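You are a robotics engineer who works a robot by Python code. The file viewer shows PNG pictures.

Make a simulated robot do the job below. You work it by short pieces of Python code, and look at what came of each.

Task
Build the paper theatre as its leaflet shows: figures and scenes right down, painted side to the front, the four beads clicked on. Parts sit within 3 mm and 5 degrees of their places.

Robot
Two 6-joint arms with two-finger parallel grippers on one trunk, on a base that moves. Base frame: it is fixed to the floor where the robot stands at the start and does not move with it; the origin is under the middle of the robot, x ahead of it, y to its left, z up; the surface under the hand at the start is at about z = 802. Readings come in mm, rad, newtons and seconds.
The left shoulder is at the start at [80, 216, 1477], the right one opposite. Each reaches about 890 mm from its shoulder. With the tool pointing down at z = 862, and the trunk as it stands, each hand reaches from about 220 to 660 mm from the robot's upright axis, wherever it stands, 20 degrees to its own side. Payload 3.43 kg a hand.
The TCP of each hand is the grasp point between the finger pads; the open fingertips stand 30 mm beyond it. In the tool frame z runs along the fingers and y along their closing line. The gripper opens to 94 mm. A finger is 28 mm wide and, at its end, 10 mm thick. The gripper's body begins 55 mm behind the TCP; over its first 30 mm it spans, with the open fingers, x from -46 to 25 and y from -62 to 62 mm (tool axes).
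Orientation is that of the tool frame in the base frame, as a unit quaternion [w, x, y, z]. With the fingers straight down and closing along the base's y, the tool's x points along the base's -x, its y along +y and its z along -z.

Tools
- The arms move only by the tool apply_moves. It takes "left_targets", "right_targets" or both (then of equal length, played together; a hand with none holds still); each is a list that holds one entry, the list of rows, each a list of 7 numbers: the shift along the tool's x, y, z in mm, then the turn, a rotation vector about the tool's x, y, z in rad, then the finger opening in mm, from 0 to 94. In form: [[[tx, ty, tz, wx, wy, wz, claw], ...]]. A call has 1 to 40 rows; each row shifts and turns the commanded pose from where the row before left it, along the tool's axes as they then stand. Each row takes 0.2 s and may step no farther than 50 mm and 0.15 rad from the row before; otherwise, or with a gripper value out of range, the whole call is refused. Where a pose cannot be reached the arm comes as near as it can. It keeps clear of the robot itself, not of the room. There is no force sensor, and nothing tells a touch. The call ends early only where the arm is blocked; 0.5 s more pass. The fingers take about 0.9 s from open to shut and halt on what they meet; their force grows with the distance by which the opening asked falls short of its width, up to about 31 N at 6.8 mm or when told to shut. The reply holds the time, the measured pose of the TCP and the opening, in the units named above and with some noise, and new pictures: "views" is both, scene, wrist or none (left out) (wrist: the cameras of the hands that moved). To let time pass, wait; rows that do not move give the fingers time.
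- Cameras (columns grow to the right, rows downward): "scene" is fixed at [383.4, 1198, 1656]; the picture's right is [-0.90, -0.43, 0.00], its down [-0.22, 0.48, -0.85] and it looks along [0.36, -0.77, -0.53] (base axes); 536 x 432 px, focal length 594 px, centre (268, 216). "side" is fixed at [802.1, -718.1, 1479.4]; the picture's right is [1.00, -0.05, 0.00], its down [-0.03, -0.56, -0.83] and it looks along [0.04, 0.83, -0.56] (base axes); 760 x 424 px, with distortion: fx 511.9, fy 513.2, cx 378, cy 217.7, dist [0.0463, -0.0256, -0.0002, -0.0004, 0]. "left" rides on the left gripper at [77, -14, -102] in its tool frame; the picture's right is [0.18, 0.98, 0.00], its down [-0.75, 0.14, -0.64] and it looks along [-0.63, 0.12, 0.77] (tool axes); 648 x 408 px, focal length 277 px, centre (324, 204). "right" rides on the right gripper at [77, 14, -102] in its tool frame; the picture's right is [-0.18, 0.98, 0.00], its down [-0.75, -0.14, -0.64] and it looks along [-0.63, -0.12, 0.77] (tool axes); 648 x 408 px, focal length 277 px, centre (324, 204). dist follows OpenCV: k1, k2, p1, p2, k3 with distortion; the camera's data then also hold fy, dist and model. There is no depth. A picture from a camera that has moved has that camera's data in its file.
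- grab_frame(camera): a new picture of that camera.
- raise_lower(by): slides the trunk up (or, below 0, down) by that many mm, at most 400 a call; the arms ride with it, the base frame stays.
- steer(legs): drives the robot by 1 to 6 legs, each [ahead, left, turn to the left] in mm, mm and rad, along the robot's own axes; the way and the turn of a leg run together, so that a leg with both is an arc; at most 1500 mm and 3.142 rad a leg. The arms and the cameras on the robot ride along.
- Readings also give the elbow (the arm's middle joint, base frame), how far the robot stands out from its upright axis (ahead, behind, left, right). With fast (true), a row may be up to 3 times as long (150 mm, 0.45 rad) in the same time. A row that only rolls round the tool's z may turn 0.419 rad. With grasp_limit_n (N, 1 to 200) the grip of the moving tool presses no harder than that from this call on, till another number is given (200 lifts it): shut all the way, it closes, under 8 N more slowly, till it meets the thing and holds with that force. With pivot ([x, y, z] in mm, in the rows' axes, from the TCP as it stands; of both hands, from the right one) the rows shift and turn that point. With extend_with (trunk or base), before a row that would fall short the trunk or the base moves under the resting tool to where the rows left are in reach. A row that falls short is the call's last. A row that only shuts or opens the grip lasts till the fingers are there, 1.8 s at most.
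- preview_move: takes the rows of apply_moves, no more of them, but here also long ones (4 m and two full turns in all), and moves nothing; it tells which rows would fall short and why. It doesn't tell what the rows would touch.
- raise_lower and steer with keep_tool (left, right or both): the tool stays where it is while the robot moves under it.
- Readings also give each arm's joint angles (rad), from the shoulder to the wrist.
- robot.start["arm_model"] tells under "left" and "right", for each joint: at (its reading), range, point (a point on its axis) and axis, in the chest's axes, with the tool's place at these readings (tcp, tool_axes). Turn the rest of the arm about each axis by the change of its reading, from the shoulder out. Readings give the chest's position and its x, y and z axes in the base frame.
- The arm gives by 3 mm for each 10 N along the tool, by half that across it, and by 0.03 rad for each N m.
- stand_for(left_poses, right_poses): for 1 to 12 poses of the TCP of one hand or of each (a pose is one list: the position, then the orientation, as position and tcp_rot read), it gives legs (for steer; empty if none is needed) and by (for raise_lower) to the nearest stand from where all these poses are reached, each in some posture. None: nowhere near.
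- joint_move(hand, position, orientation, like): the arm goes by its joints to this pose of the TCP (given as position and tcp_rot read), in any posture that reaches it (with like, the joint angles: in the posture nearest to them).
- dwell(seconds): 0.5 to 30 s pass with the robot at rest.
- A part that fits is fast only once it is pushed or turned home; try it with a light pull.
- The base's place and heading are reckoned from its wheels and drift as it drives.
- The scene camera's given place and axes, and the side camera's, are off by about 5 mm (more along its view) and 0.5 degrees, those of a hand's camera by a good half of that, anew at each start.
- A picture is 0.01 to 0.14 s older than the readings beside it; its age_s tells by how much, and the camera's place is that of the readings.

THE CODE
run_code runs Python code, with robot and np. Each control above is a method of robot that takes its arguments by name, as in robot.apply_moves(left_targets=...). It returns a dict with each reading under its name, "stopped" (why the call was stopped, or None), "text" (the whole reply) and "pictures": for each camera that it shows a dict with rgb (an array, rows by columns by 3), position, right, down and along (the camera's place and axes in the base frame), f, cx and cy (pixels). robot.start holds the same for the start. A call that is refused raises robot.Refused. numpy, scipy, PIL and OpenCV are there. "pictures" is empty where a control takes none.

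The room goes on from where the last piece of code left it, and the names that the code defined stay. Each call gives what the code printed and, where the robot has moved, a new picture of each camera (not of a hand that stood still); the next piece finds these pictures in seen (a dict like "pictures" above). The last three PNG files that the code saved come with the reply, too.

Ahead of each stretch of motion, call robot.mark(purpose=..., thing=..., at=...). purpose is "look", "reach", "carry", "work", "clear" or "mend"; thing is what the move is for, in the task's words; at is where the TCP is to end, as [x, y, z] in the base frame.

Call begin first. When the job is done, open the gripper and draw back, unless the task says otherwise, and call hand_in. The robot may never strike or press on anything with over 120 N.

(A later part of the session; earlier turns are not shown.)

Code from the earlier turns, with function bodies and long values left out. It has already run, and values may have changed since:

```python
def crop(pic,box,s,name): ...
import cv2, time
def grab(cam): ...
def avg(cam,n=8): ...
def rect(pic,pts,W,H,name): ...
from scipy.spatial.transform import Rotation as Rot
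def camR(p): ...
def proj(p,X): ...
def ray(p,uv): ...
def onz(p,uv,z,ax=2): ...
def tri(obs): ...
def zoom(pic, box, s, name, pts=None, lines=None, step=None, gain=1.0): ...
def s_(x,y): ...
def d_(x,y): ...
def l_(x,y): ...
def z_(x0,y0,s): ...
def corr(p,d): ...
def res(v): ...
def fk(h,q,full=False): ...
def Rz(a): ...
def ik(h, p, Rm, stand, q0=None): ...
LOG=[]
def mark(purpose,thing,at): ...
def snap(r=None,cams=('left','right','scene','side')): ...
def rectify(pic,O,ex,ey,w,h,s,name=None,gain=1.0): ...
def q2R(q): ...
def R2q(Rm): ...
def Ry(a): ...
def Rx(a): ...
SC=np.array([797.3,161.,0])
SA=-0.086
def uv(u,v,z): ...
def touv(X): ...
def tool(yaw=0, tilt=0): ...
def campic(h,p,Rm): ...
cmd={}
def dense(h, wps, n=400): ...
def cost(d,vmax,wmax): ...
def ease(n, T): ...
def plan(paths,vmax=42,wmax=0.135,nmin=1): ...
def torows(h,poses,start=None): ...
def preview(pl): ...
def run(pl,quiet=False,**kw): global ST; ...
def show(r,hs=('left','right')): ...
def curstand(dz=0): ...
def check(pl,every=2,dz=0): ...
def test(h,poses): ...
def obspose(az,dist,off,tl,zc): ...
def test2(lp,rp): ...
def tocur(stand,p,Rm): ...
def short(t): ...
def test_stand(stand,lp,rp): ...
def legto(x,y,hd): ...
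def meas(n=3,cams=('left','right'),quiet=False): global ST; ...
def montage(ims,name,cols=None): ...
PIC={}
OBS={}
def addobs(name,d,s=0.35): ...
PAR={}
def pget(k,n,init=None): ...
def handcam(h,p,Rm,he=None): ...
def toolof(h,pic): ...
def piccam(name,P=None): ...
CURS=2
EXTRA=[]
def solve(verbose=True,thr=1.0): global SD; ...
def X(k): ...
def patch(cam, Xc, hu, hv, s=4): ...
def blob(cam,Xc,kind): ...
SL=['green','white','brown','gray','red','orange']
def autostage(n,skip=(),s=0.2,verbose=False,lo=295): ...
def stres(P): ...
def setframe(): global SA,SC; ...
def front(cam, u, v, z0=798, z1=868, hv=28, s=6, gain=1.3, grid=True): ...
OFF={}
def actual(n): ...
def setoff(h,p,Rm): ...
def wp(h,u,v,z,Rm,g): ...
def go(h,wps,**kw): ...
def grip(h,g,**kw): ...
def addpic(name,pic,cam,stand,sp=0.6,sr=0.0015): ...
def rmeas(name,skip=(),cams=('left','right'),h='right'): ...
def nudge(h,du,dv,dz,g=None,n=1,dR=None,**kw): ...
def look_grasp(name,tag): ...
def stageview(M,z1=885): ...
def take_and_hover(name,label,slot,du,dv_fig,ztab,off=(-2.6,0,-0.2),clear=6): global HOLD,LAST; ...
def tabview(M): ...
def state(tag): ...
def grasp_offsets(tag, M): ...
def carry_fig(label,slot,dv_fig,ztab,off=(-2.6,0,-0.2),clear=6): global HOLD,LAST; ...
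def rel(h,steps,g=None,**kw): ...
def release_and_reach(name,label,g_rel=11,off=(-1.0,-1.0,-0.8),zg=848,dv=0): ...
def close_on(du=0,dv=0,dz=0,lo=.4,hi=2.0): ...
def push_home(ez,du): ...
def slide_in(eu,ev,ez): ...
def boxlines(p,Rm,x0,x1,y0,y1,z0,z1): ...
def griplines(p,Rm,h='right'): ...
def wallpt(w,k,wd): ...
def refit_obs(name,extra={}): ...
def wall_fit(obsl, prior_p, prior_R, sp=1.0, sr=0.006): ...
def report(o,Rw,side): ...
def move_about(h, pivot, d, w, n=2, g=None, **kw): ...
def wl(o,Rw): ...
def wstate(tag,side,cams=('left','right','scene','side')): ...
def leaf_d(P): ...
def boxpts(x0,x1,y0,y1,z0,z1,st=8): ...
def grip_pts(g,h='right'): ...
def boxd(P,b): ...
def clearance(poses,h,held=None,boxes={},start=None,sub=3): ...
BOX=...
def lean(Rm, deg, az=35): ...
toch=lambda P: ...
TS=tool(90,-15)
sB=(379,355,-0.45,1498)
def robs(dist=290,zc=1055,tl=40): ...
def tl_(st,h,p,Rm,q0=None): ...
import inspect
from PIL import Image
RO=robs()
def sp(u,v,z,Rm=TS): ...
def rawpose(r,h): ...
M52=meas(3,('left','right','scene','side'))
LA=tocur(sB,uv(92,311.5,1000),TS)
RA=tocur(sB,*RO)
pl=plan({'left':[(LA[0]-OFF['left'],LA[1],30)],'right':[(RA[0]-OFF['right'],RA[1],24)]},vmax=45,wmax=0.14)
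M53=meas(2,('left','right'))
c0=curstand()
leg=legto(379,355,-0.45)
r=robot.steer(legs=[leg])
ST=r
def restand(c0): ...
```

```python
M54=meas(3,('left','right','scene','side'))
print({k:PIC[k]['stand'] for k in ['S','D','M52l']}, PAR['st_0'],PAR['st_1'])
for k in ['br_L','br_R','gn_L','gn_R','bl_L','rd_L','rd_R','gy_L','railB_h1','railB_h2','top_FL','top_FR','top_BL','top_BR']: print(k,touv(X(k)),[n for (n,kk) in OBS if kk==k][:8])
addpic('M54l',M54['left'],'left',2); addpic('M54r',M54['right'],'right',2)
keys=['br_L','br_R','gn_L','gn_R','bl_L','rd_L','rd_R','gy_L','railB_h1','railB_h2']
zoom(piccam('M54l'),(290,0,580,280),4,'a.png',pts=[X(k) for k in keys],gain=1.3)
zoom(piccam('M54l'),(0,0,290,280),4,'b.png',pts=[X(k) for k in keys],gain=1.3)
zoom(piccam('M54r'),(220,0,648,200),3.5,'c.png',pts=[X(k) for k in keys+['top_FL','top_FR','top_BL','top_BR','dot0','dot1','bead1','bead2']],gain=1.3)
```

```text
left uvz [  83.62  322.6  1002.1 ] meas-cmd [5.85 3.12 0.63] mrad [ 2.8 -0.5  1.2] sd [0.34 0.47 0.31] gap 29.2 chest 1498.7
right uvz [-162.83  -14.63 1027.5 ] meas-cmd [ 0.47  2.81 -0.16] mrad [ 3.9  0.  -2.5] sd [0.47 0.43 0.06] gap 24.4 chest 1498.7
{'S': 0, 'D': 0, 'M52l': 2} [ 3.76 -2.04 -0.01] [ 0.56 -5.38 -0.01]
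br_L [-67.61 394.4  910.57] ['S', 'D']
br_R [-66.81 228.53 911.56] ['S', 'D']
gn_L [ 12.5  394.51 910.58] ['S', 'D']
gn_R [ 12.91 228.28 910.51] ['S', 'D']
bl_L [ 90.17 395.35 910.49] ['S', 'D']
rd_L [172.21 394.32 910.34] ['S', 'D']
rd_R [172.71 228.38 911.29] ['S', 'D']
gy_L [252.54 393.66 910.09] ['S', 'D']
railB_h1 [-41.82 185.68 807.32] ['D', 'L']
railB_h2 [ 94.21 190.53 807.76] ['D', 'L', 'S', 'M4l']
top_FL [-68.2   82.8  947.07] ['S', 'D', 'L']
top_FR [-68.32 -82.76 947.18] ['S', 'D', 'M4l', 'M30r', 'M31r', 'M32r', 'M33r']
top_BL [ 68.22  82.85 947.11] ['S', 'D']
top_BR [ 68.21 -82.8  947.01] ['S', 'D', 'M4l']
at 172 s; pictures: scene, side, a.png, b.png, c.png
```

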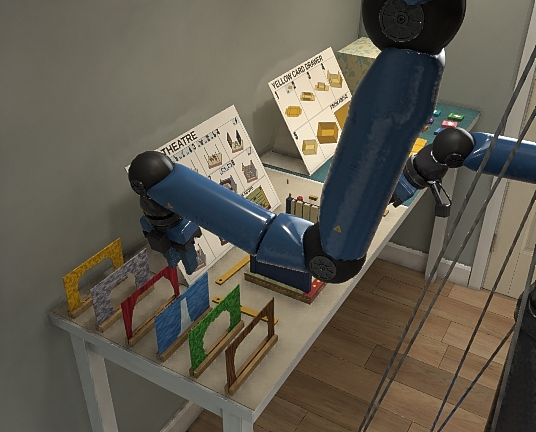

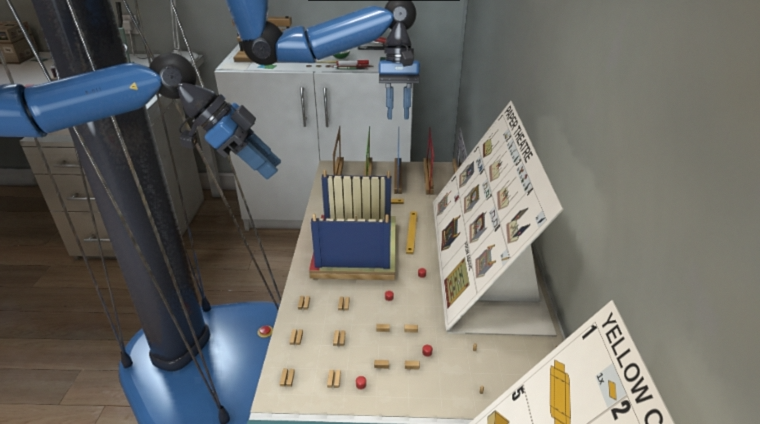

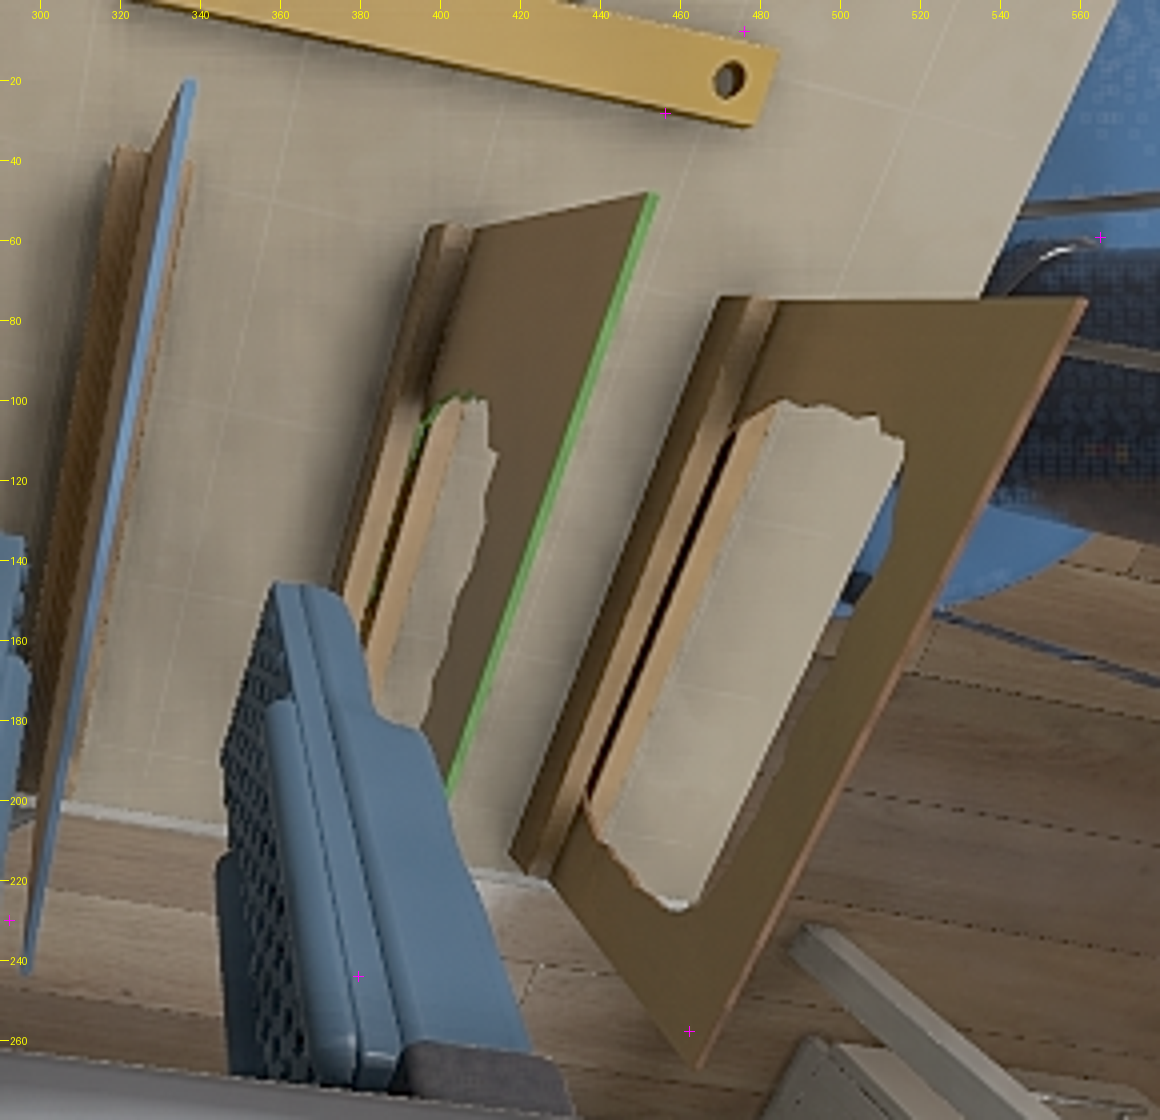

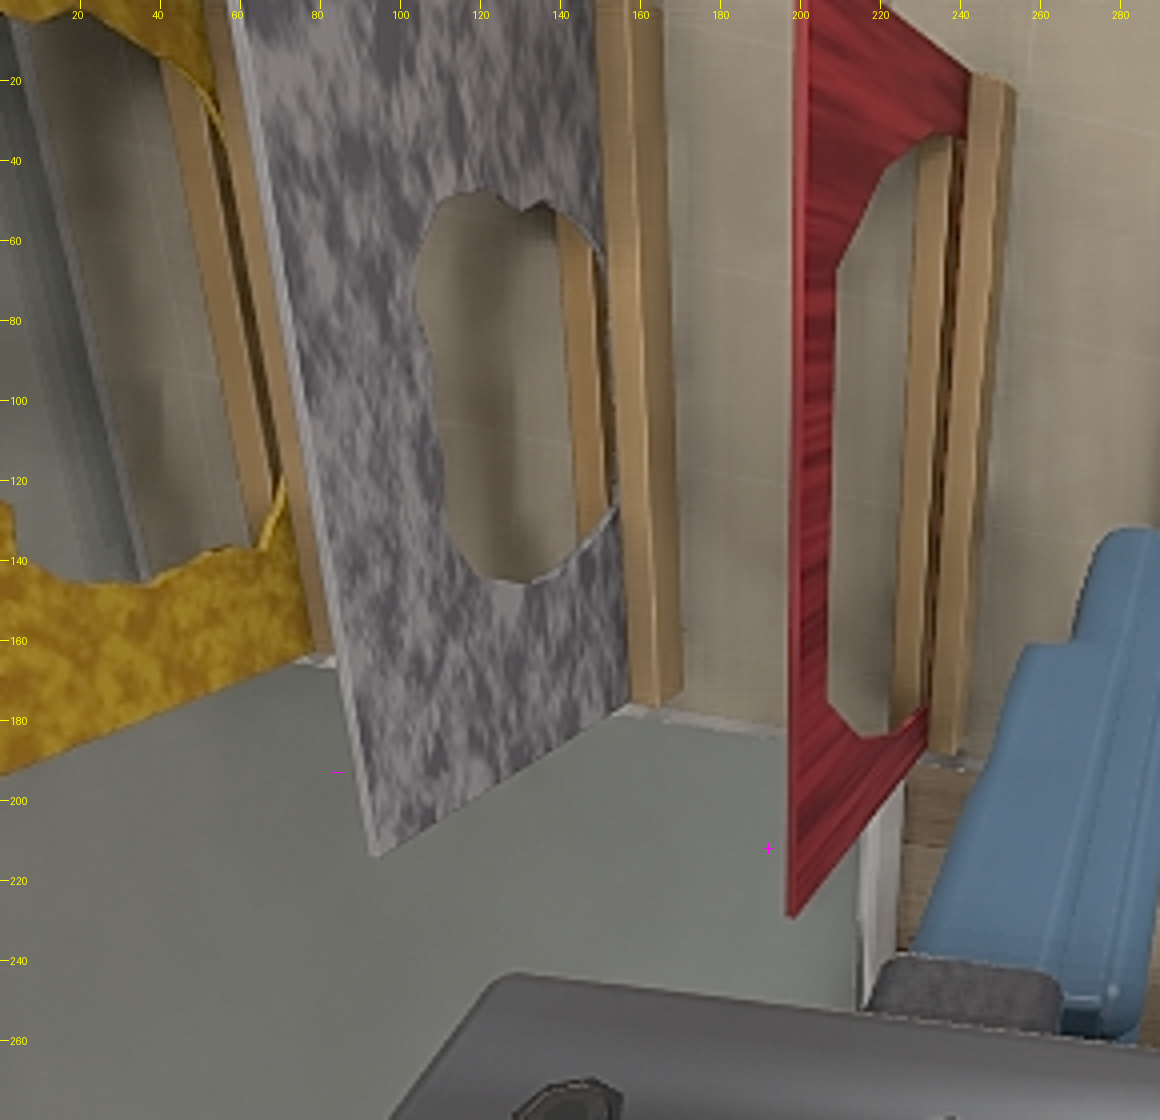

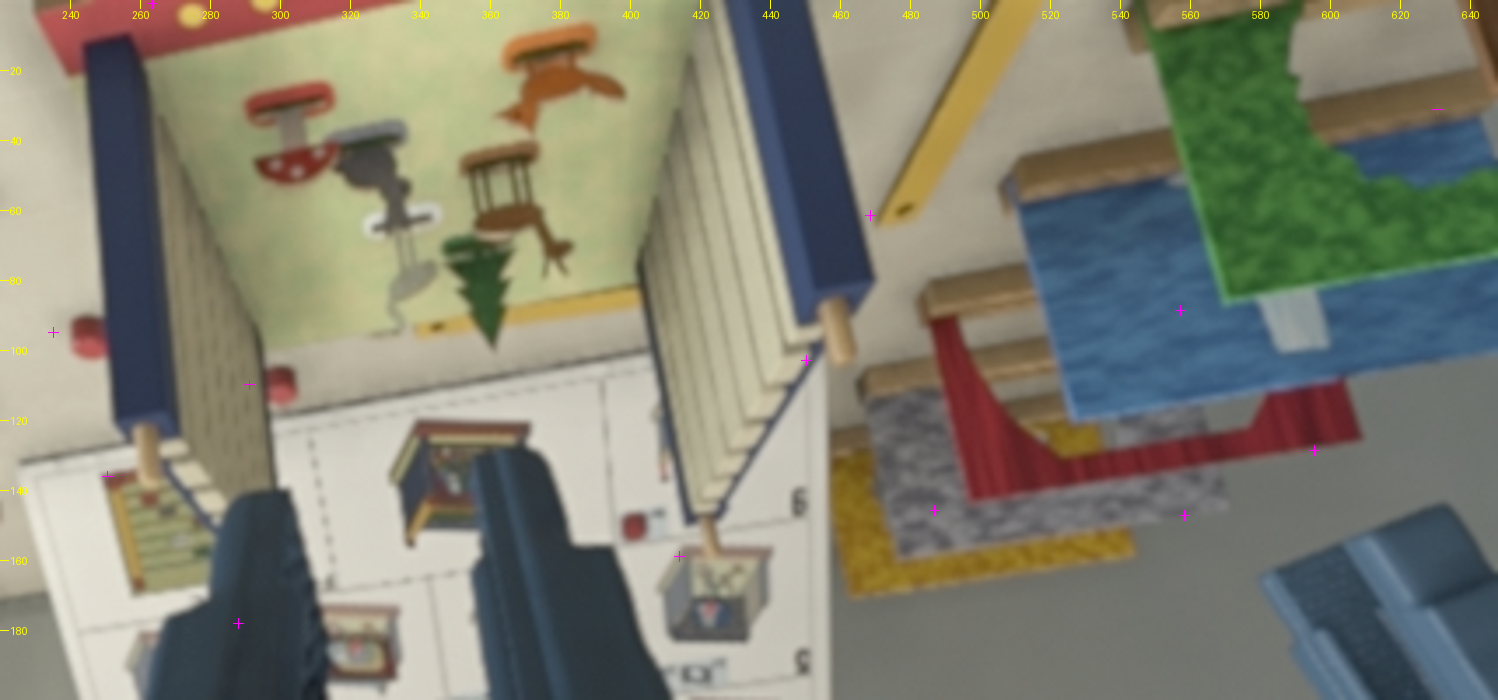

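```python
SOLVE_SRC=inspect.getsource(solve).replace('[8,8,.01]','[60,60,.1]'); exec(SOLVE_SRC)
PIC['M54l']['stand']=3; PIC['M54r']['stand']=3; PAR['st_3']=np.array([-2.,0,-0.035])
f=z_(290,0,4); g=z_(0,0,4)
addobs('M54l',{'bl_R':f(189,80),'bl_L':f(26,974),'gn_R':f(653,194),'br_R':f(1084,298),'br_L':f(698,1068),'railB_h1':f(730,79),'gy_L':g(374,856),'rd_L':g(791,917)},0.4)
f=z_(220,0,3.5)
addobs('M54r',{'dot0':f(192,15),'top_FR':f(151,481),'top_FL':f(845,359),'top_BL':f(712,551),'bead1':f(282,385),'railB_h2':f(905,209),'railA_h1':f(437,326),
 'gn_R':f(1224,302),'bl_R':f(1072,421),'rd_R':f(971,503),'rd_L':f(1362,437),'gy_R':f(897,560),'gy_L':f(1229,511),'ye_R':f(849,598),'ye_L':f(1136,557)},0.5)
addobs('M54r',{'slot_red':f(290,104),'slot_white':f(402,221),'slot_brown':f(499,158),'slot_orange':f(550,47)},0.7)
f=z_(380,20,4)
addobs('M52l',{'br_R':f(679,501),'gn_R':f(428,590),'gn_L':f(904,673),'bl_R':f(277,644),'bl_L':f(676,709),'rd_R':f(169,679),'rd_L':f(508,735),'gy_R':f(94,709),'gy_L':f(390,753),'ye_R':f(43,726),'ye_L':f(303,766),'railB_h1':f(444,132),'railB_h2':f(197,367)},0.4)
print(autostage('M52l',skip=SL).keys(),autostage('M52r',skip=SL).keys(),autostage('M53r',skip=SL).keys())
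cS=piccam('S'); cS['rgb']=M53['scene']['rgb'] if 'scene' in M53 else M52['scene']['rgb']
zoom(cS,(55,230,285,340),6,'a.png',gain=1.2)
zoom(piccam('M53l'),(0,0,300,250),4,'b.png',pts=[X(k) for k in keys],gain=1.3)
zoom(piccam('M53r'),(240,0,600,200),4,'c.png',pts=[X(k) for k in keys+['top_FL','top_FR','top_BL','top_BR','dot0','dot1','bead1','bead2']],gain=1.3)
print(len(EXTRA),[b[0] for b in EXTRA])
```

```text
dict_keys(['dot5', 'dot6']) dict_keys(['dot0', 'dot1', 'dot2', 'dot3', 'dot4']) dict_keys(['dot0', 'dot1', 'dot2', 'dot3', 'dot4', 'dot5', 'dot6'])
6 [['X_slot_green', 'X_slot_white', 'X_slot_brown', 'X_slot_gray', 'X_slot_red', 'X_slot_orange', 'X_dot0', 'X_dot1', 'X_dot2', 'X_dot3', 'X_dot4', 'X_dot5', 'X_dot6', 'zt'], ['X_bot_FL', 'X_bot_FR', 'X_bot_BL', 'X_bot_BR', 'X_top_FL', 'X_top_FR', 'X_top_BL', 'X_top_BR', 'zt', 'zd'], ['X_fir_nl', 'X_fir_fl', 'X_fir_nr', 'X_fir_fr', 'X_rab_nl', 'X_rab_fl', 'X_rab_nr', 'X_deer_nl', 'X_deer_fl', 'X_deer_nr', 'X_deer_fr', 'X_fox_nl', 'X_fox_fl', 'X_fox_nr', 'zs'], ['X_slot_green', 'X_slot_white', 'X_slot_brown', 'X_slot_gray', 'X_slot_red', 'X_slot_orange', 'X_dot0', 'X_dot1', 'X_dot2', 'X_dot3', 'X_dot4', 'X_dot5', 'X_dot6', 'X_bot_FL', 'X_bot_FR', 'X_bot_BL', 'X_bot_BR', 'stage', 'dotm', 'dowm'], ['X_w1_front', 'X_w1_rear', 'X_w1_bfm', 'X_w1_bfp', 'X_w1_tfm', 'X_w1_tfp', 'X_w1_trm', 'X_w1_trp', 'w1', 'wd'], ['X_w2_front', 'X_w2_rear', 'X_w2_bfm', 'X_w2_bfp', 'X_w2_tfm', 'X_w2_tfp', 'X_w2_trm', 'X_w2_trp', 'w2', 'wd']]
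at 172 s; pictures: a.png, b.png, c.png
```

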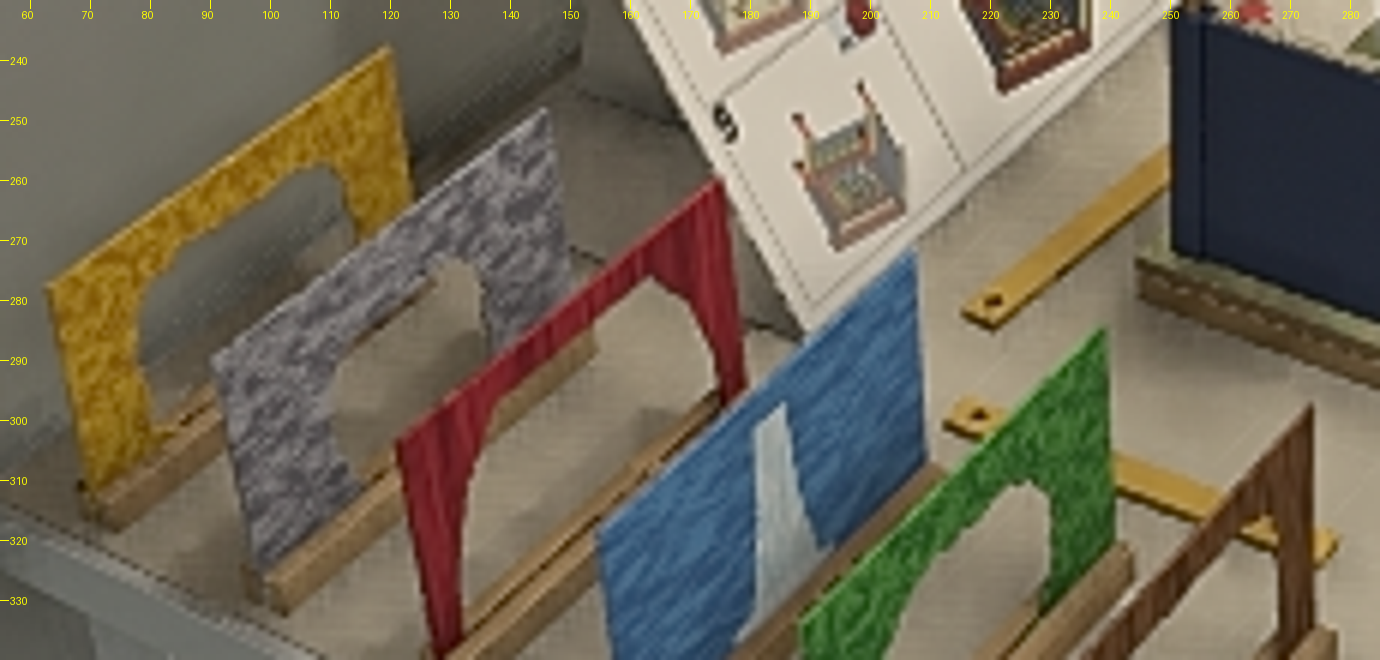

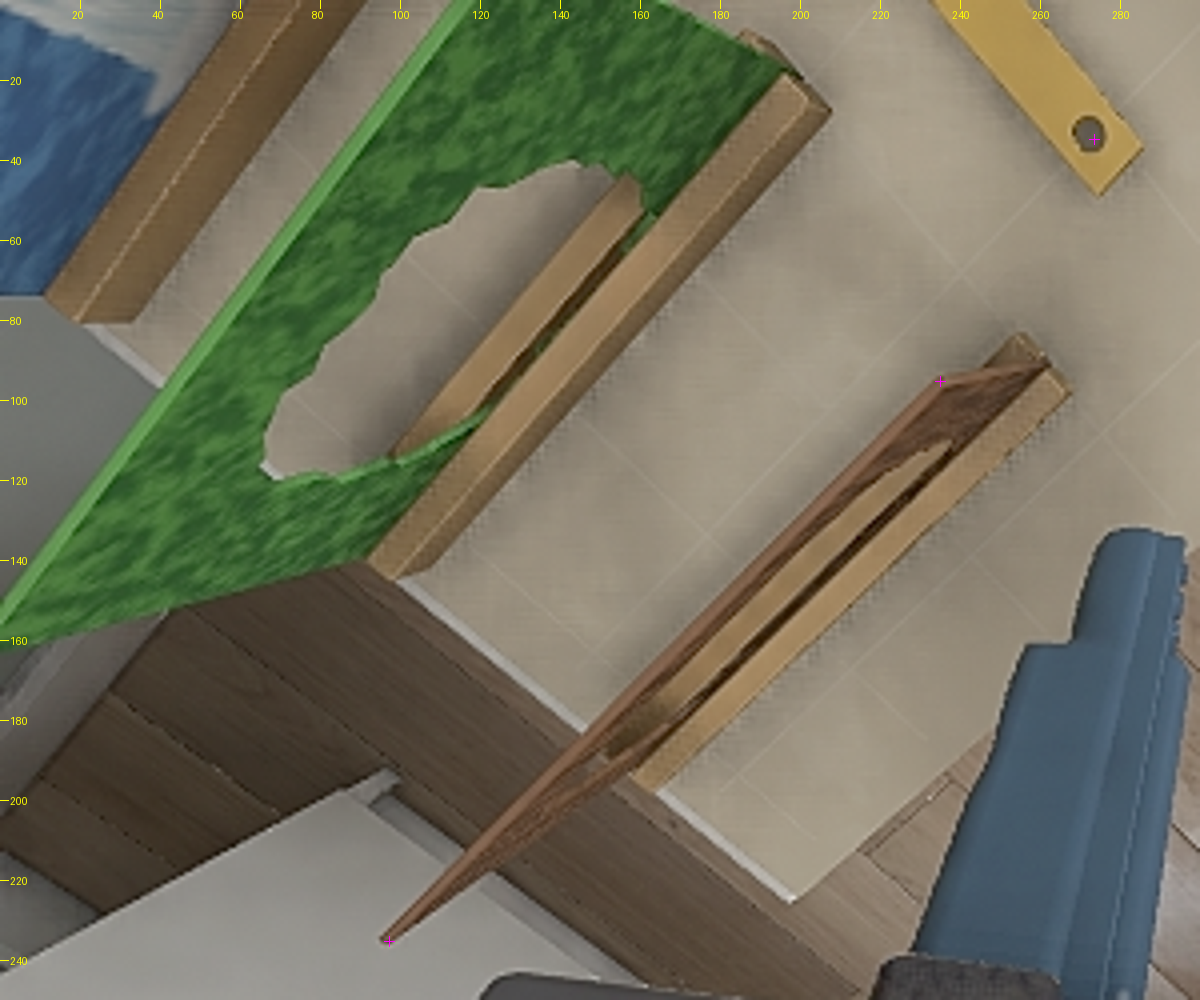

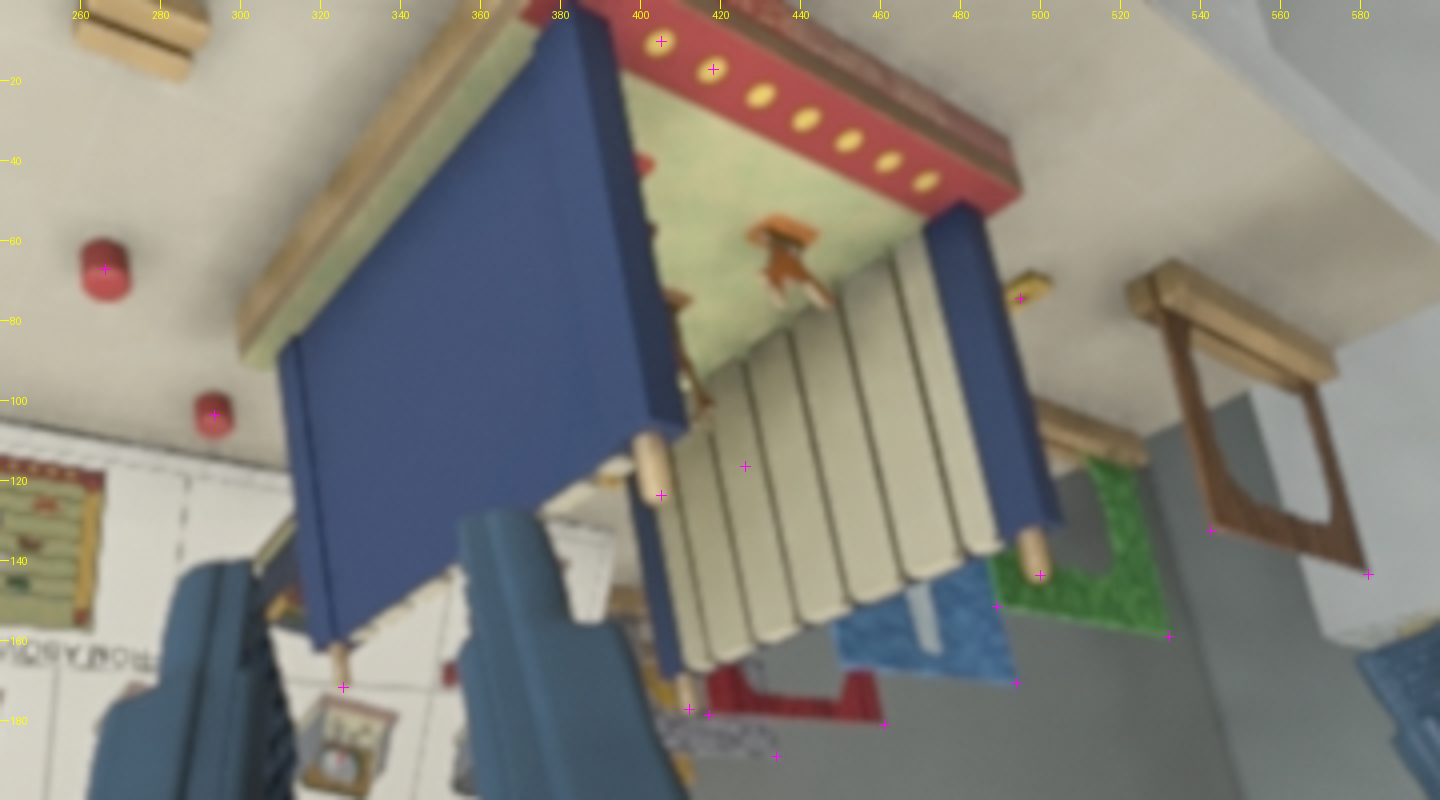

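```python
f=z_(55,230,6)
addobs('S',{'ye_L':f(47,287),'ye_R':f(389,46),'gy_R':f(548,106),'bl_R':f(914,247)},0.4)
f=z_(0,0,4)
addobs('M53l',{'br_R':f(940,380),'br_L':f(385,942),'railB_h1':f(1089,133)},0.4)
f=z_(240,0,4)
addobs('M53r',{'top_FR':f(658,495),'top_FL':f(1038,577),'top_BR':f(342,685),'bead1':f(214,415),'bead2':f(105,270),'br_R':f(1212,531),'br_L':f(1367,573),'gn_R':f(999,605),'gn_L':f(1171,635),'bl_R':f(839,665),'bl_L':f(1016,686),'rd_L':f(884,722),'rd_R':f(711,714)},0.55)
# scenes are flat 166 mm cards of one height
SCN=['br','gn','bl','rd','gy','ye']
for k in ['ye_L','ye_R','gy_R','bl_R']:
    ns=[n for (n,kk) in OBS if kk==k]; PAR['X_'+k]=tri([(piccam(n),OBS[(n,k)][0]) for n in ns])[0]
pget('scn',2,[166,910.5])
EXTRA.append((['scn']+['X_%s_%s'%(a,b) for a in SCN for b in 'LR'],lambda P:np.array([[(np.linalg.norm(P['X_%s_L'%a]-P['X_%s_R'%a])-P['scn'][0])/.1,(P['X_%s_L'%a][2]-P['scn'][1])/.15,(P['X_%s_R'%a][2]-P['scn'][1])/.15] for a in SCN]).ravel()))
import io,contextlib
def qsolve(show=()):
    b=io.StringIO()
    with contextlib.redirect_stdout(b): solve()
    for l in b.getvalue().splitlines():
        if l.startswith(('cost','he_','st_')) or l.split()[0] in show: print(l)
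qsolve(['M54l','M54r','M53l','M53r','M52l','M52r','S','D'])
print(PAR['scn'],SD['scn'],SD['st_3'],PAR['stage'],SC,SA)
```

```text
cost 313.2 n 711 it 3
he_left [-1.15  0.91  5.69] [ 5.33  2.08 -0.64] sd [0.21 0.17 0.38] [0.89 0.96 0.81]
he_right [-2.6  -5.22  5.06] [-0.07  0.34 -1.14] sd [0.17 0.14 0.38] [0.75 0.69 0.82]
st_0 [ 3.75 -2.29] -6.480764301549116
st_1 [ 0.85 -5.26] -7.268994741810069
st_3 [ -4.74 -10.17] -22.639901352232496
S 46 rms 0.24 d [-2.42  2.61  3.69] [7.17 9.16 7.7 ] []
D 47 rms 0.31 d [ 1.27  3.81 -1.23] [-3.97  2.05  0.63] []
M52r 5 rms 0.05 d [-0.28 -0.26  0.2 ] [-0.29  0.43  0.17] []
M52l 15 rms 0.34 d [0.4  0.37 0.24] [ 1.65  0.73 -1.62] []
M53r 20 rms 0.4 d [-0.37 -0.08  0.09] [-0.08 -0.55  0.15] []
M53l 3 rms 0.13 d [-0.8   0.05 -0.08] [ 0.05  0.63 -0.16] []
M54l 8 rms 0.13 d [ 0.14  0.04 -0.38] [-0.   -0.16  0.81] []
M54r 19 rms 0.46 d [-0.14 -0.05 -0.02] [-0.28  0.41 -0.62] [('rd_L', 1.1)]
[166.   910.96] [0.31 0.44] [0.62 0.52 0.  ] [802.88 158.9   -0.09] [802.85 159.02   0.  ] -0.09320754959945708
at 172 s; pictures: none, as the robot has not moved
```

```python
print(PAR['w1'],PAR['w2'],PAR['wd'])
def switch(n):
    global CURS,SC,SA
    s=PAR['st_%d'%n].copy(); S0_=SC.copy(); t=np.r_[s[:2],0]
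    Tinv=lambda P:S0_+Rz(-s[2])@(np.array(P)-S0_-t)
    for k in PAR:
        if k.startswith('X_'): PAR[k]=Tinv(PAR[k])
    for k in ['stage','w1','w2']:
        v=PAR[k].copy(); v[:2]=Tinv(np.r_[v[:2],0])[:2]; v[2]-=s[2]; PAR[k]=v
    PAR['st_%d'%CURS]=np.zeros(3); CURS=n; setframe()
    for k in list(PAR):
        if k.startswith('st_') and k!='st_%d'%n:
            o=PAR[k]; im=Tinv(S0_+Rz(o[2])@(SC-S0_)+np.r_[o[:2],0]); PAR[k]=np.r_[(im-SC)[:2],o[2]-s[2]]
    del PAR['st_%d'%n]
import copy; PARBAK=copy.deepcopy(PAR)
if len(PAR['w1'])==3:
    switch(3); qsolve(['M54l','M54r']); setframe(); print(SC,SA)
    for a in SCN:
        L,R_=touv(X(a+'_L')),touv(X(a+'_R')); print(a,(L+R_)/2,'yaw mrad',round(float(-(L[0]-R_[0])/166*1000),1),SD['X_'+a+'_L'])
    print(touv(M54['left_p']),touv(M54['right_p']),touv(np.r_[curstand()[:2],0]),curstand()[2]-SA)
```

```text
[1066.16 -136.79   -0.09] [1058.35 -221.26   -0.09] [  6.64 802.01 911.22]
cost 313.3 n 711 it 0
he_left [-1.15  0.91  5.69] [ 5.33  2.08 -0.64] sd [0.21 0.17 0.38] [0.89 0.96 0.81]
he_right [-2.6  -5.22  5.06] [-0.07  0.34 -1.14] sd [0.17 0.14 0.38] [0.75 0.69 0.82]
st_0 [8.14 8.14] 16.145889344525685
st_1 [5.33 5.1 ] 15.354687221348986
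st_2 [ 4.28 10.37] 22.63182993013089
M54l 8 rms 0.13 d [ 0.14  0.04 -0.38] [-0.   -0.16  0.8 ] []
M54r 19 rms 0.46 d [-0.14 -0.05 -0.03] [-0.28  0.41 -0.62] [('rd_L', 1.1)]
[807.39 169.17   0.  ] -0.07033024400650095
br [-67.88 311.52 910.95] yaw mrad 1.8 [0.65 0.61 0.46]
gn [ 12.26 311.64 910.93] yaw mrad 2.2 [0.7  0.62 0.46]
bl [ 90.15 311.65 910.98] yaw mrad 2.3 [0.62 0.61 0.46]
rd [172.25 311.65 910.93] yaw mrad -0.4 [0.65 0.67 0.47]
gy [252.32 311.22 910.99] yaw mrad 0.9 [0.74 0.7  0.47]
ye [327.69 312.03 910.97] yaw mrad -6.1 [1.1  0.85 0.47]
[  87.16  310.15 1002.1 ] [-166.94  -21.36 1027.5 ] [-444.74  145.83    0.  ] -0.34303068600471714
at 172 s; pictures: none, as the robot has not moved
```

```python
def onuv(c,px,ax,val):
    o=touv(c['position']); d=ray(c,px)@Rz(SA); return o+d*(val-o[ax])/d[ax]
c=piccam('M54l'); f=z_(290,0,4); g=z_(0,0,4)
print('blue back at stand',onuv(c,f(150,151),1,228.65),'top back',onuv(c,f(183,79),1,228.65),'top front',onuv(c,f(196,81),1,228.65))
print('blue stand rear',onuv(c,f(115,146),2,814),'front',onuv(c,f(194,162),2,814))
print('green back',onuv(c,f(474,229),1,228.65),'top',onuv(c,f(646,192),1,228.65),onuv(c,f(660,196),1,228.65))
print('brown back',onuv(c,f(780,299),1,228.65))
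print('red front',onuv(c,g(970,73),1,228.65))
print('grey front far',onuv(c,g(630,703),1,394.4),'yellow front far',onuv(c,g(312,650),1,394.4))
# rectified views of each stand's near end
ims=[]
for u in [90,12,-68]:
    ims.append(Image.fromarray(rectify(c,uv(u+20,228.65,920),-Rz(SA)[:,0],[0,0,-1],40,125,8,gain=1.3)))
montage(ims,'a.png')
zoom(c,(305,10,350,60),16,'b.png',gain=1.3)
```

```text
blue back at stand [ 91.16 228.65 816.41] top back [ 91.19 228.65 910.49] top front [ 89.2  228.65 911.42]
blue stand rear [ 99.29 229.02 814.  ] front [ 80.49 228.5  814.  ]
green back [ 10.51 228.65 813.57] top [ 13.62 228.65 910.82] [ 10.9  228.65 910.35]
brown back [-68.69 228.65 817.69]
red front [169.67 228.65 812.55]
grey front far [248.73 394.4  817.07] yellow front far [329.9  394.4  816.13]
at 172 s; pictures: a.png, b.png
```

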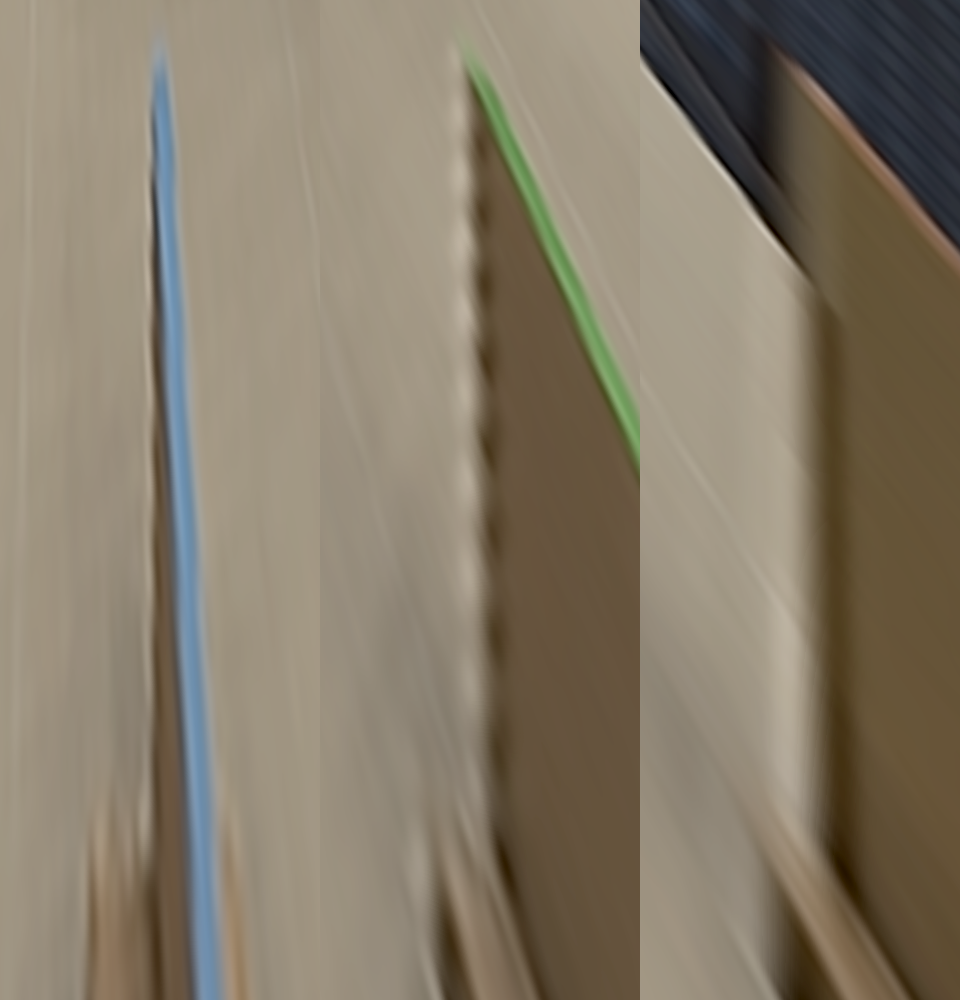

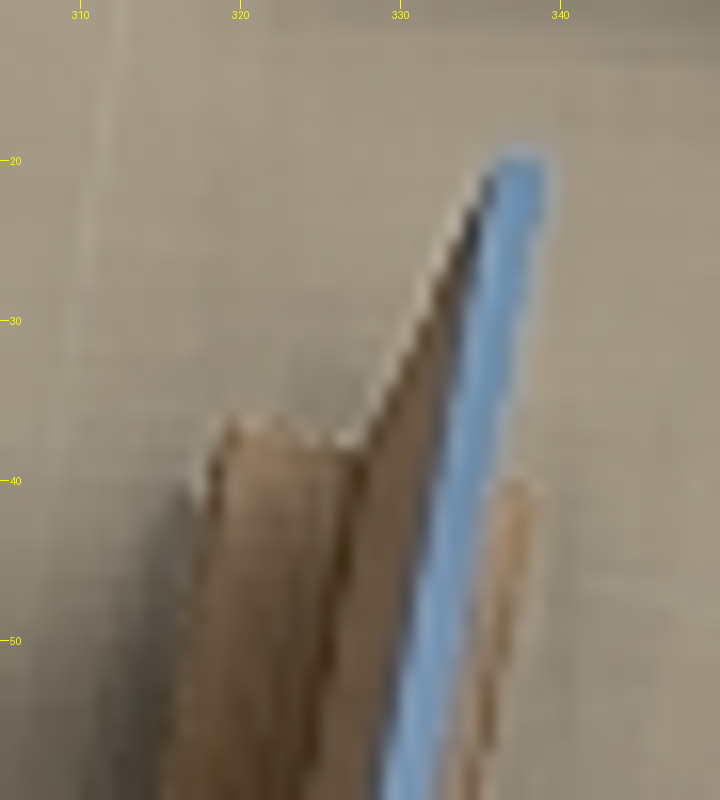

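```python
TS=tool(90,-15)
setoff('left',*actual('M54l')); setoff('right',*actual('M54r'))
SU={'br':-70,'gn':10,'bl':90,'rd':170,'gy':250,'ye':330}; GU={'bl':50,'gy':30,'gn':10,'ye':-10,'br':-30,'rd':-50}
NAME={'bl':'blue scene','gy':'grey scene','gn':'green scene','ye':'yellow scene','br':'brown scene','rd':'red scene'}
VS=311.65; ZG=920.7
mark('reach','blue scene',uv(90,VS,ZG))
pl=plan({'left':[wp('left',90,VS,958,TS,18),wp('left',90,VS,ZG,TS,14)]},vmax=30)
check(pl,1)
r=run(pl)
M55=meas(2,('left',))
zoom(M55['left'],(200,0,460,270),4,'a.png',gain=1.3)
```

```text
left actual [  87.3   310.2  1001.72] off [6.06 3.03 0.25] mrad [ 2.83 -0.77  2.04]
right actual [-167.07  -21.41 1027.48] off [ 0.4   2.74 -0.18] mrad [ 3.59  0.32 -3.15]
left 0 [ 82.66 307.93 985.58] tip [ 82.69 300.12 956.62] q [ 0.45  0.08  0.    1.74  0.27 -1.84  1.54] err 0.0 elb [ 138.16  243.62 -358.22]
left 1 [ 83.94 308.61 959.02] tip [ 83.9  300.77 930.07] q [ 0.45  0.08  0.    1.66  0.27 -1.76  1.51] err 0.0 elb [ 137.51  243.45 -358.33]
left 2 [ 83.94 308.62 932.42] tip [ 83.9  300.77 903.46] q [ 0.45  0.07  0.    1.58  0.26 -1.68  1.49] err 0.0 elb [ 137.27  243.34 -358.38]
left 3 [ 83.94 308.62 920.45] tip [ 83.9  300.77 891.49] q [ 0.45  0.08  0.    1.54  0.26 -1.64  1.48] err 0.0 elb [ 137.82  243.6  -358.27]
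left t 173.2 uvz [ 89.09 313.66 919.8 ] meas-cmd [ 5.14  5.04 -0.65] mrad [2. 3. 2.] gap 18.6 q [ 0.46  0.1   0.    1.52  0.26 -1.65  1.47] chest 1498.7
left uvz [ 90.75 312.36 919.56] meas-cmd [ 6.81  3.74 -0.88] mrad [2.9 2.2 2. ] sd [1.47 1.31 0.04] gap 14.4 chest 1498.7
right uvz [-167.42  -21.89 1027.5 ] meas-cmd [ 0.06  2.26 -0.16] mrad [ 4.8 -0.2 -3.1] sd [0.05 0.   0.  ] gap 24.4 chest 1498.7
at 174 s; pictures: scene, left, side, a.png
```

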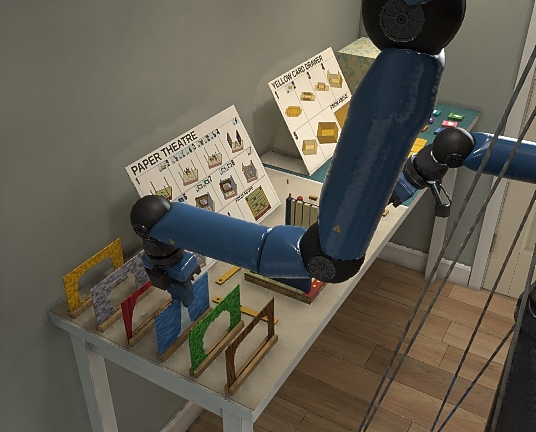

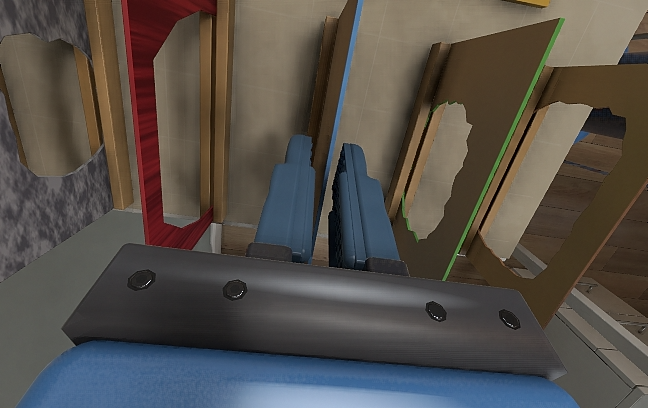

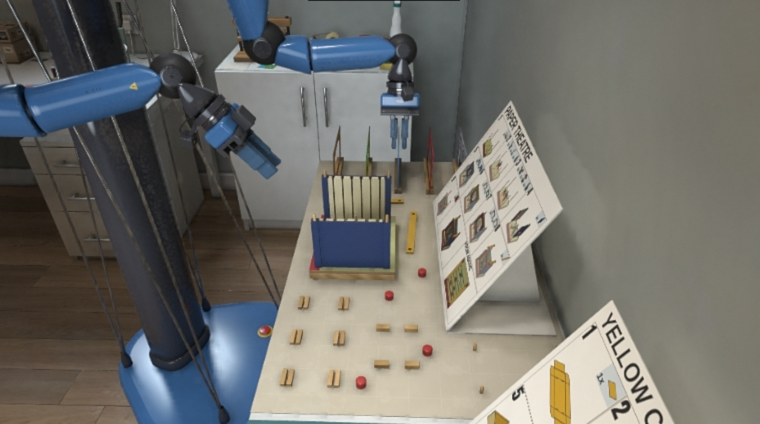

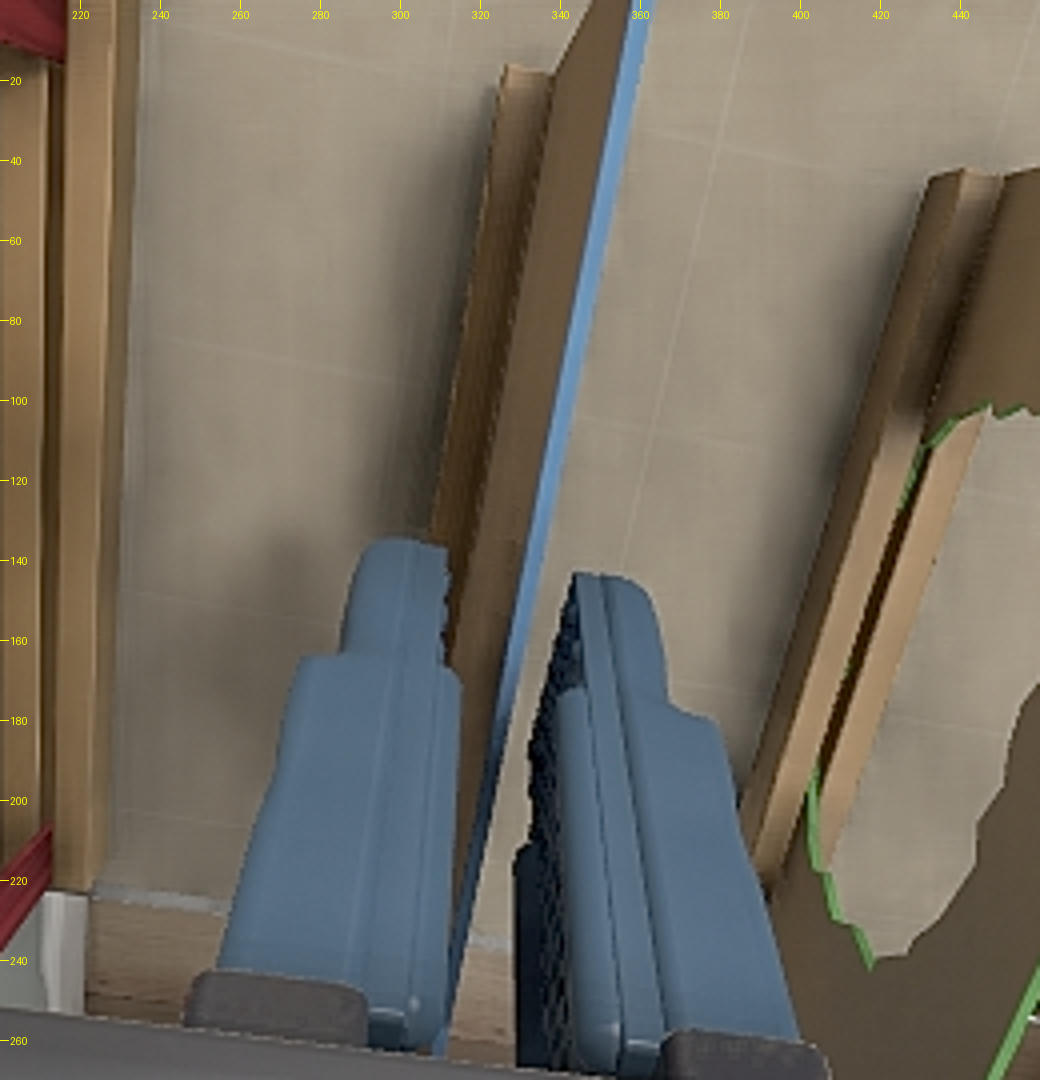

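```python
M55=meas(3,('left',))
print([touv(p) for p in M55['raw'][0]['left']])
addpic('M55l',M55['left'],'left',CURS); c=piccam('M55l')
def edge_centres(c,P0,P1,n=12,half=4,score=None,ax=None):
    # centre of a bright/coloured thin line near the segment P0-P1, as offsets along u
    out=[]
    for a in np.linspace(0,1,n):
        P=P0*(1-a)+P1*a; s=np.linspace(-half,half,81)
        q=np.vstack([proj(c,[P+Rz(SA)@[t,dv,0] for t in s]) for dv in(-2,0,2)])-.5
        im=cv2.remap(c['rgb'].astype(np.float32),q[:,0].astype(np.float32)[None],q[:,1].astype(np.float32)[None],cv2.INTER_LINEAR)[0].reshape(3,81,3).mean(0)
        w=score(im); w=np.clip(w-(w.max()+np.median(w))/2,0,None); out.append((w@s)/w.sum())
    return np.array(out)
print(edge_centres(c,uv(90,250,911),uv(90,305,911),score=lambda im:im[:,2]-im[:,0]))
f=z_(200,0,4)
print(onuv(c,f(553,76),1,228.65), 'gn_R',onuv(c,(561.5,18.7),2,911),touv(X('gn_R')))
```

```text
left uvz [ 90.75 312.36 919.56] meas-cmd [ 6.81  3.74 -0.88] mrad [2.8 2.2 2. ] sd [1.47 1.32 0.04] gap 14.4 chest 1498.7
right uvz [-167.47  -21.9  1027.5 ] meas-cmd [ 0.01  2.25 -0.16] mrad [ 4.8 -0.2 -3.1] sd [0. 0. 0.] gap 24.4 chest 1498.7
[array([ 89.19, 313.57, 919.6 ]), array([ 92.3 , 311.15, 919.52]), array([ 89.19, 313.57, 919.6 ]), array([ 92.3 , 311.15, 919.52]), array([ 89.19, 313.57, 919.6 ]), array([ 92.3 , 311.15, 919.52])]
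[-0.2  -0.18 -0.18 -0.2  -0.18 -0.19 -0.19 -0.18 -0.16 -0.12 -0.09 -0.05]
[ 91.14 228.65 821.57] gn_R [ 12.79 227.65 911.  ] [ 12.45 228.64 910.93]
at 176 s; pictures: scene, side
```

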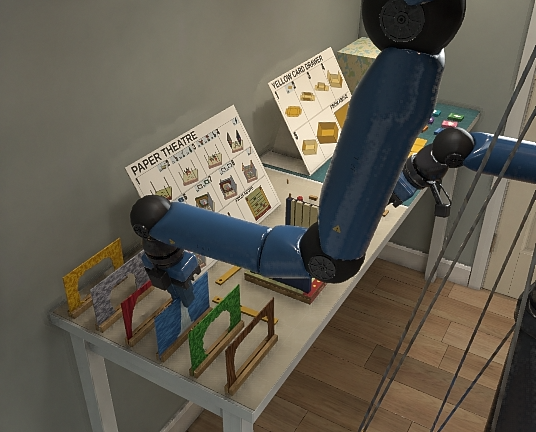

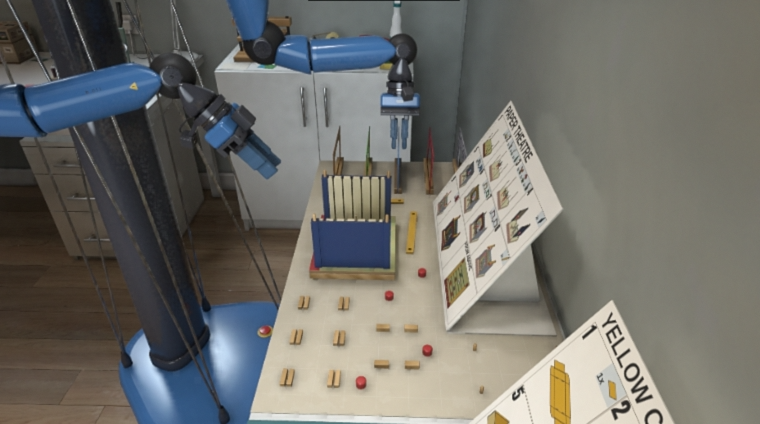

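```python
def close_l(du=0,dv=0,dz=0,h='left'):
    p,Rm=cmd[h]; p=p+Rz(SA)@[du,dv,dz]
    run({h:[(p,Rm,0)]})
    return ST[h+'_finger_gap']
mark('reach','blue scene',uv(90,VS,ZG))
print(close_l(-0.8))
M56=meas(2,('left',)); addpic('M56l',M56['left'],'left',CURS)
c=piccam('M56l')
zoom(c,(300,0,600,120),5,'a.png',pts=[X('gn_R'),X('br_R')],gain=1.3)
zoom(c,(240,90,400,270),6,'b.png',gain=1.3)
def cardpts(p,Rm,u,v):
    return (uv(0,0,0)+boxpts(u-1,u+1,v-83,v+83,803,911,8)@Rz(SA).T-p)@Rm
HELD=cardpts(uv(90,312.8,919.6),TS,90,VS)
def rolled(Rm,deg): return Rot.from_rotvec(Rz(SA)[:,0]*np.radians(deg)).as_matrix()@Rm
def hoverpose(gu,inh,roll=1.3,vn=-81.6,zn=937.5):
    # inh: near bottom corner of the card in the tool frame
    Rm=rolled(TS,roll); return uv(gu,vn,zn)-Rm@inh,Rm
INH=(uv(90,VS-83,803)-uv(90,312.8,919.6))@TS; print(INH)
hp,hR=hoverpose(50,INH); print(touv(hp))
L3=lean(TS,3,0)
pl=plan({'left':[wp('left',90,312.5,945,TS,0),wp('left',80,282,1005,lean(TS,2,0),0),wp('left',52,195,1060,L3,0),wp('left',48,90,1066,lean(hR,1,0),0),wp('left',*touv(hp),hR,0)]},vmax=40)
check(pl,1)
def sbox(a): return (SU[a]-4,SU[a]+4,228,395,802,911)
def stbox(a): return (SU[a]-10,SU[a]+10,228,395,802,815)
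BOX['wallL']=(-75,75,76,90,820,933); BOX['wallR']=(-75,75,-90,-76,820,933)
for k,(a,b) in {'FL':(-1,1),'BL':(1,1),'FR':(-1,-1),'BR':(1,-1)}.items(): BOX[k]=(a*68.1-3,a*68.1+3,b*82.85-3,b*82.85+3,820,947)
def boxes(rest):
    B={k:BOX[k] for k in ['wallL','wallR','FL','BL','FR','BR']}; B.update({a:sbox(a) for a in rest}); return B
clearance(pl['left'],'left',HELD,boxes(['br','gn','rd','gy','ye']))
print(preview(pl))
```

```text
left t 176.5 uvz [ 90.12 311.73 921.1 ] meas-cmd [6.98 3.11 0.65] mrad [2. 3. 2.] gap 0.9 q [ 0.46  0.09  0.    1.52  0.26 -1.65  1.47] chest 1498.7
0.9
left uvz [ 90.44 311.65 920.9 ] meas-cmd [7.3  3.03 0.46] mrad [3.7 2.  1.3] sd [0.26 0.11 0.2 ] gap 0.9 chest 1498.7
right uvz [-167.47  -21.9  1027.5 ] meas-cmd [ 0.01  2.25 -0.16] mrad [ 4.8 -0.2 -3.1] sd [0. 0. 0.] gap 24.4 chest 1498.7
[ 51.1   -0.   134.41]
[  50.     -0.12 1055.98]
left 0 [ 83.94 309.47 942.45] tip [ 83.9  301.62 913.5 ] q [ 0.45  0.07  0.    1.61  0.27 -1.71  1.5 ] err 0.0 elb [ 137.23  243.49 -358.38]
left 1 [ 80.54 299.11 977.01] tip [ 80.94 291.27 948.05] q [ 0.42  0.06  0.    1.74  0.27 -1.8   1.55] err 0.0 elb [ 133.02  239.8  -359.29]
left 2 [  73.56  277.82 1006.07] tip [ 74.55 269.97 977.13] q [ 0.37  0.04  0.    1.85  0.28 -1.86  1.62] err 0.0 elb [ 127.47  234.15 -360.41]
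left 3 [  63.38  252.36 1030.47] tip [  64.62  244.51 1001.54] q [ 0.3   0.02  0.    1.95  0.28 -1.91  1.71] err 0.0 elb [ 123.57  229.13 -361.13]
left 4 [  52.43  223.09 1049.69] tip [  53.84  215.24 1020.77] q [ 0.21  0.02  0.    2.02  0.27 -1.94  1.81] err 0.0 elb [ 121.62  224.63 -361.5 ]
left 5 [  45.71  188.8  1060.1 ] tip [  47.19  180.96 1031.18] q [ 0.11  0.02  0.    2.05  0.26 -1.95  1.91] err 0.0 elb [ 125.39  220.63 -361.11]
left 6 [  43.57  152.26 1063.36] tip [  44.76  144.61 1034.37] q [ 0.    0.06  0.    2.02  0.25 -1.94  2.01] err 0.0 elb [ 137.05  215.86 -359.48]
left 7 [  42.28  115.58 1065.25] tip [  43.02  108.24 1036.17] q [-0.09  0.1   0.    1.98  0.23 -1.94  2.1 ] err 0.0 elb [ 152.93  208.74 -356.51]
left 8 [  41.95   78.83 1065.64] tip [  42.38   71.66 1036.51] q [-0.18  0.15  0.    1.91  0.21 -1.92  2.18] err 0.0 elb [ 169.57  199.24 -352.37]
left 9 [  42.37   42.19 1062.91] tip [  42.56   35.06 1033.77] q [-0.26  0.2   0.    1.84  0.2  -1.89  2.25] err 0.0 elb [ 185.79  187.85 -347.1 ]
left 10 [  43.22   13.11 1058.66] tip [  43.25    5.96 1029.52] q [-0.31  0.25  0.    1.76  0.2  -1.85  2.29] err 0.0 elb [ 198.66  177.6  -341.92]
left 11 [  43.94   -3.15 1055.72] tip [  43.9   -10.34 1026.6 ] q [-0.34  0.27  0.    1.71  0.19 -1.83  2.31] err 0.0 elb [ 205.88  171.45 -338.57]
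{'held/wallL': (7.9, 11), 'held/wallR': (4.7, 11), 'held/BL': (8.7, 6), 'held/BR': (14.4, 11), 'held/gn': (53.7, 5)}
every row is in reach
at 178 s; pictures: scene, left, side, a.png, b.png
```

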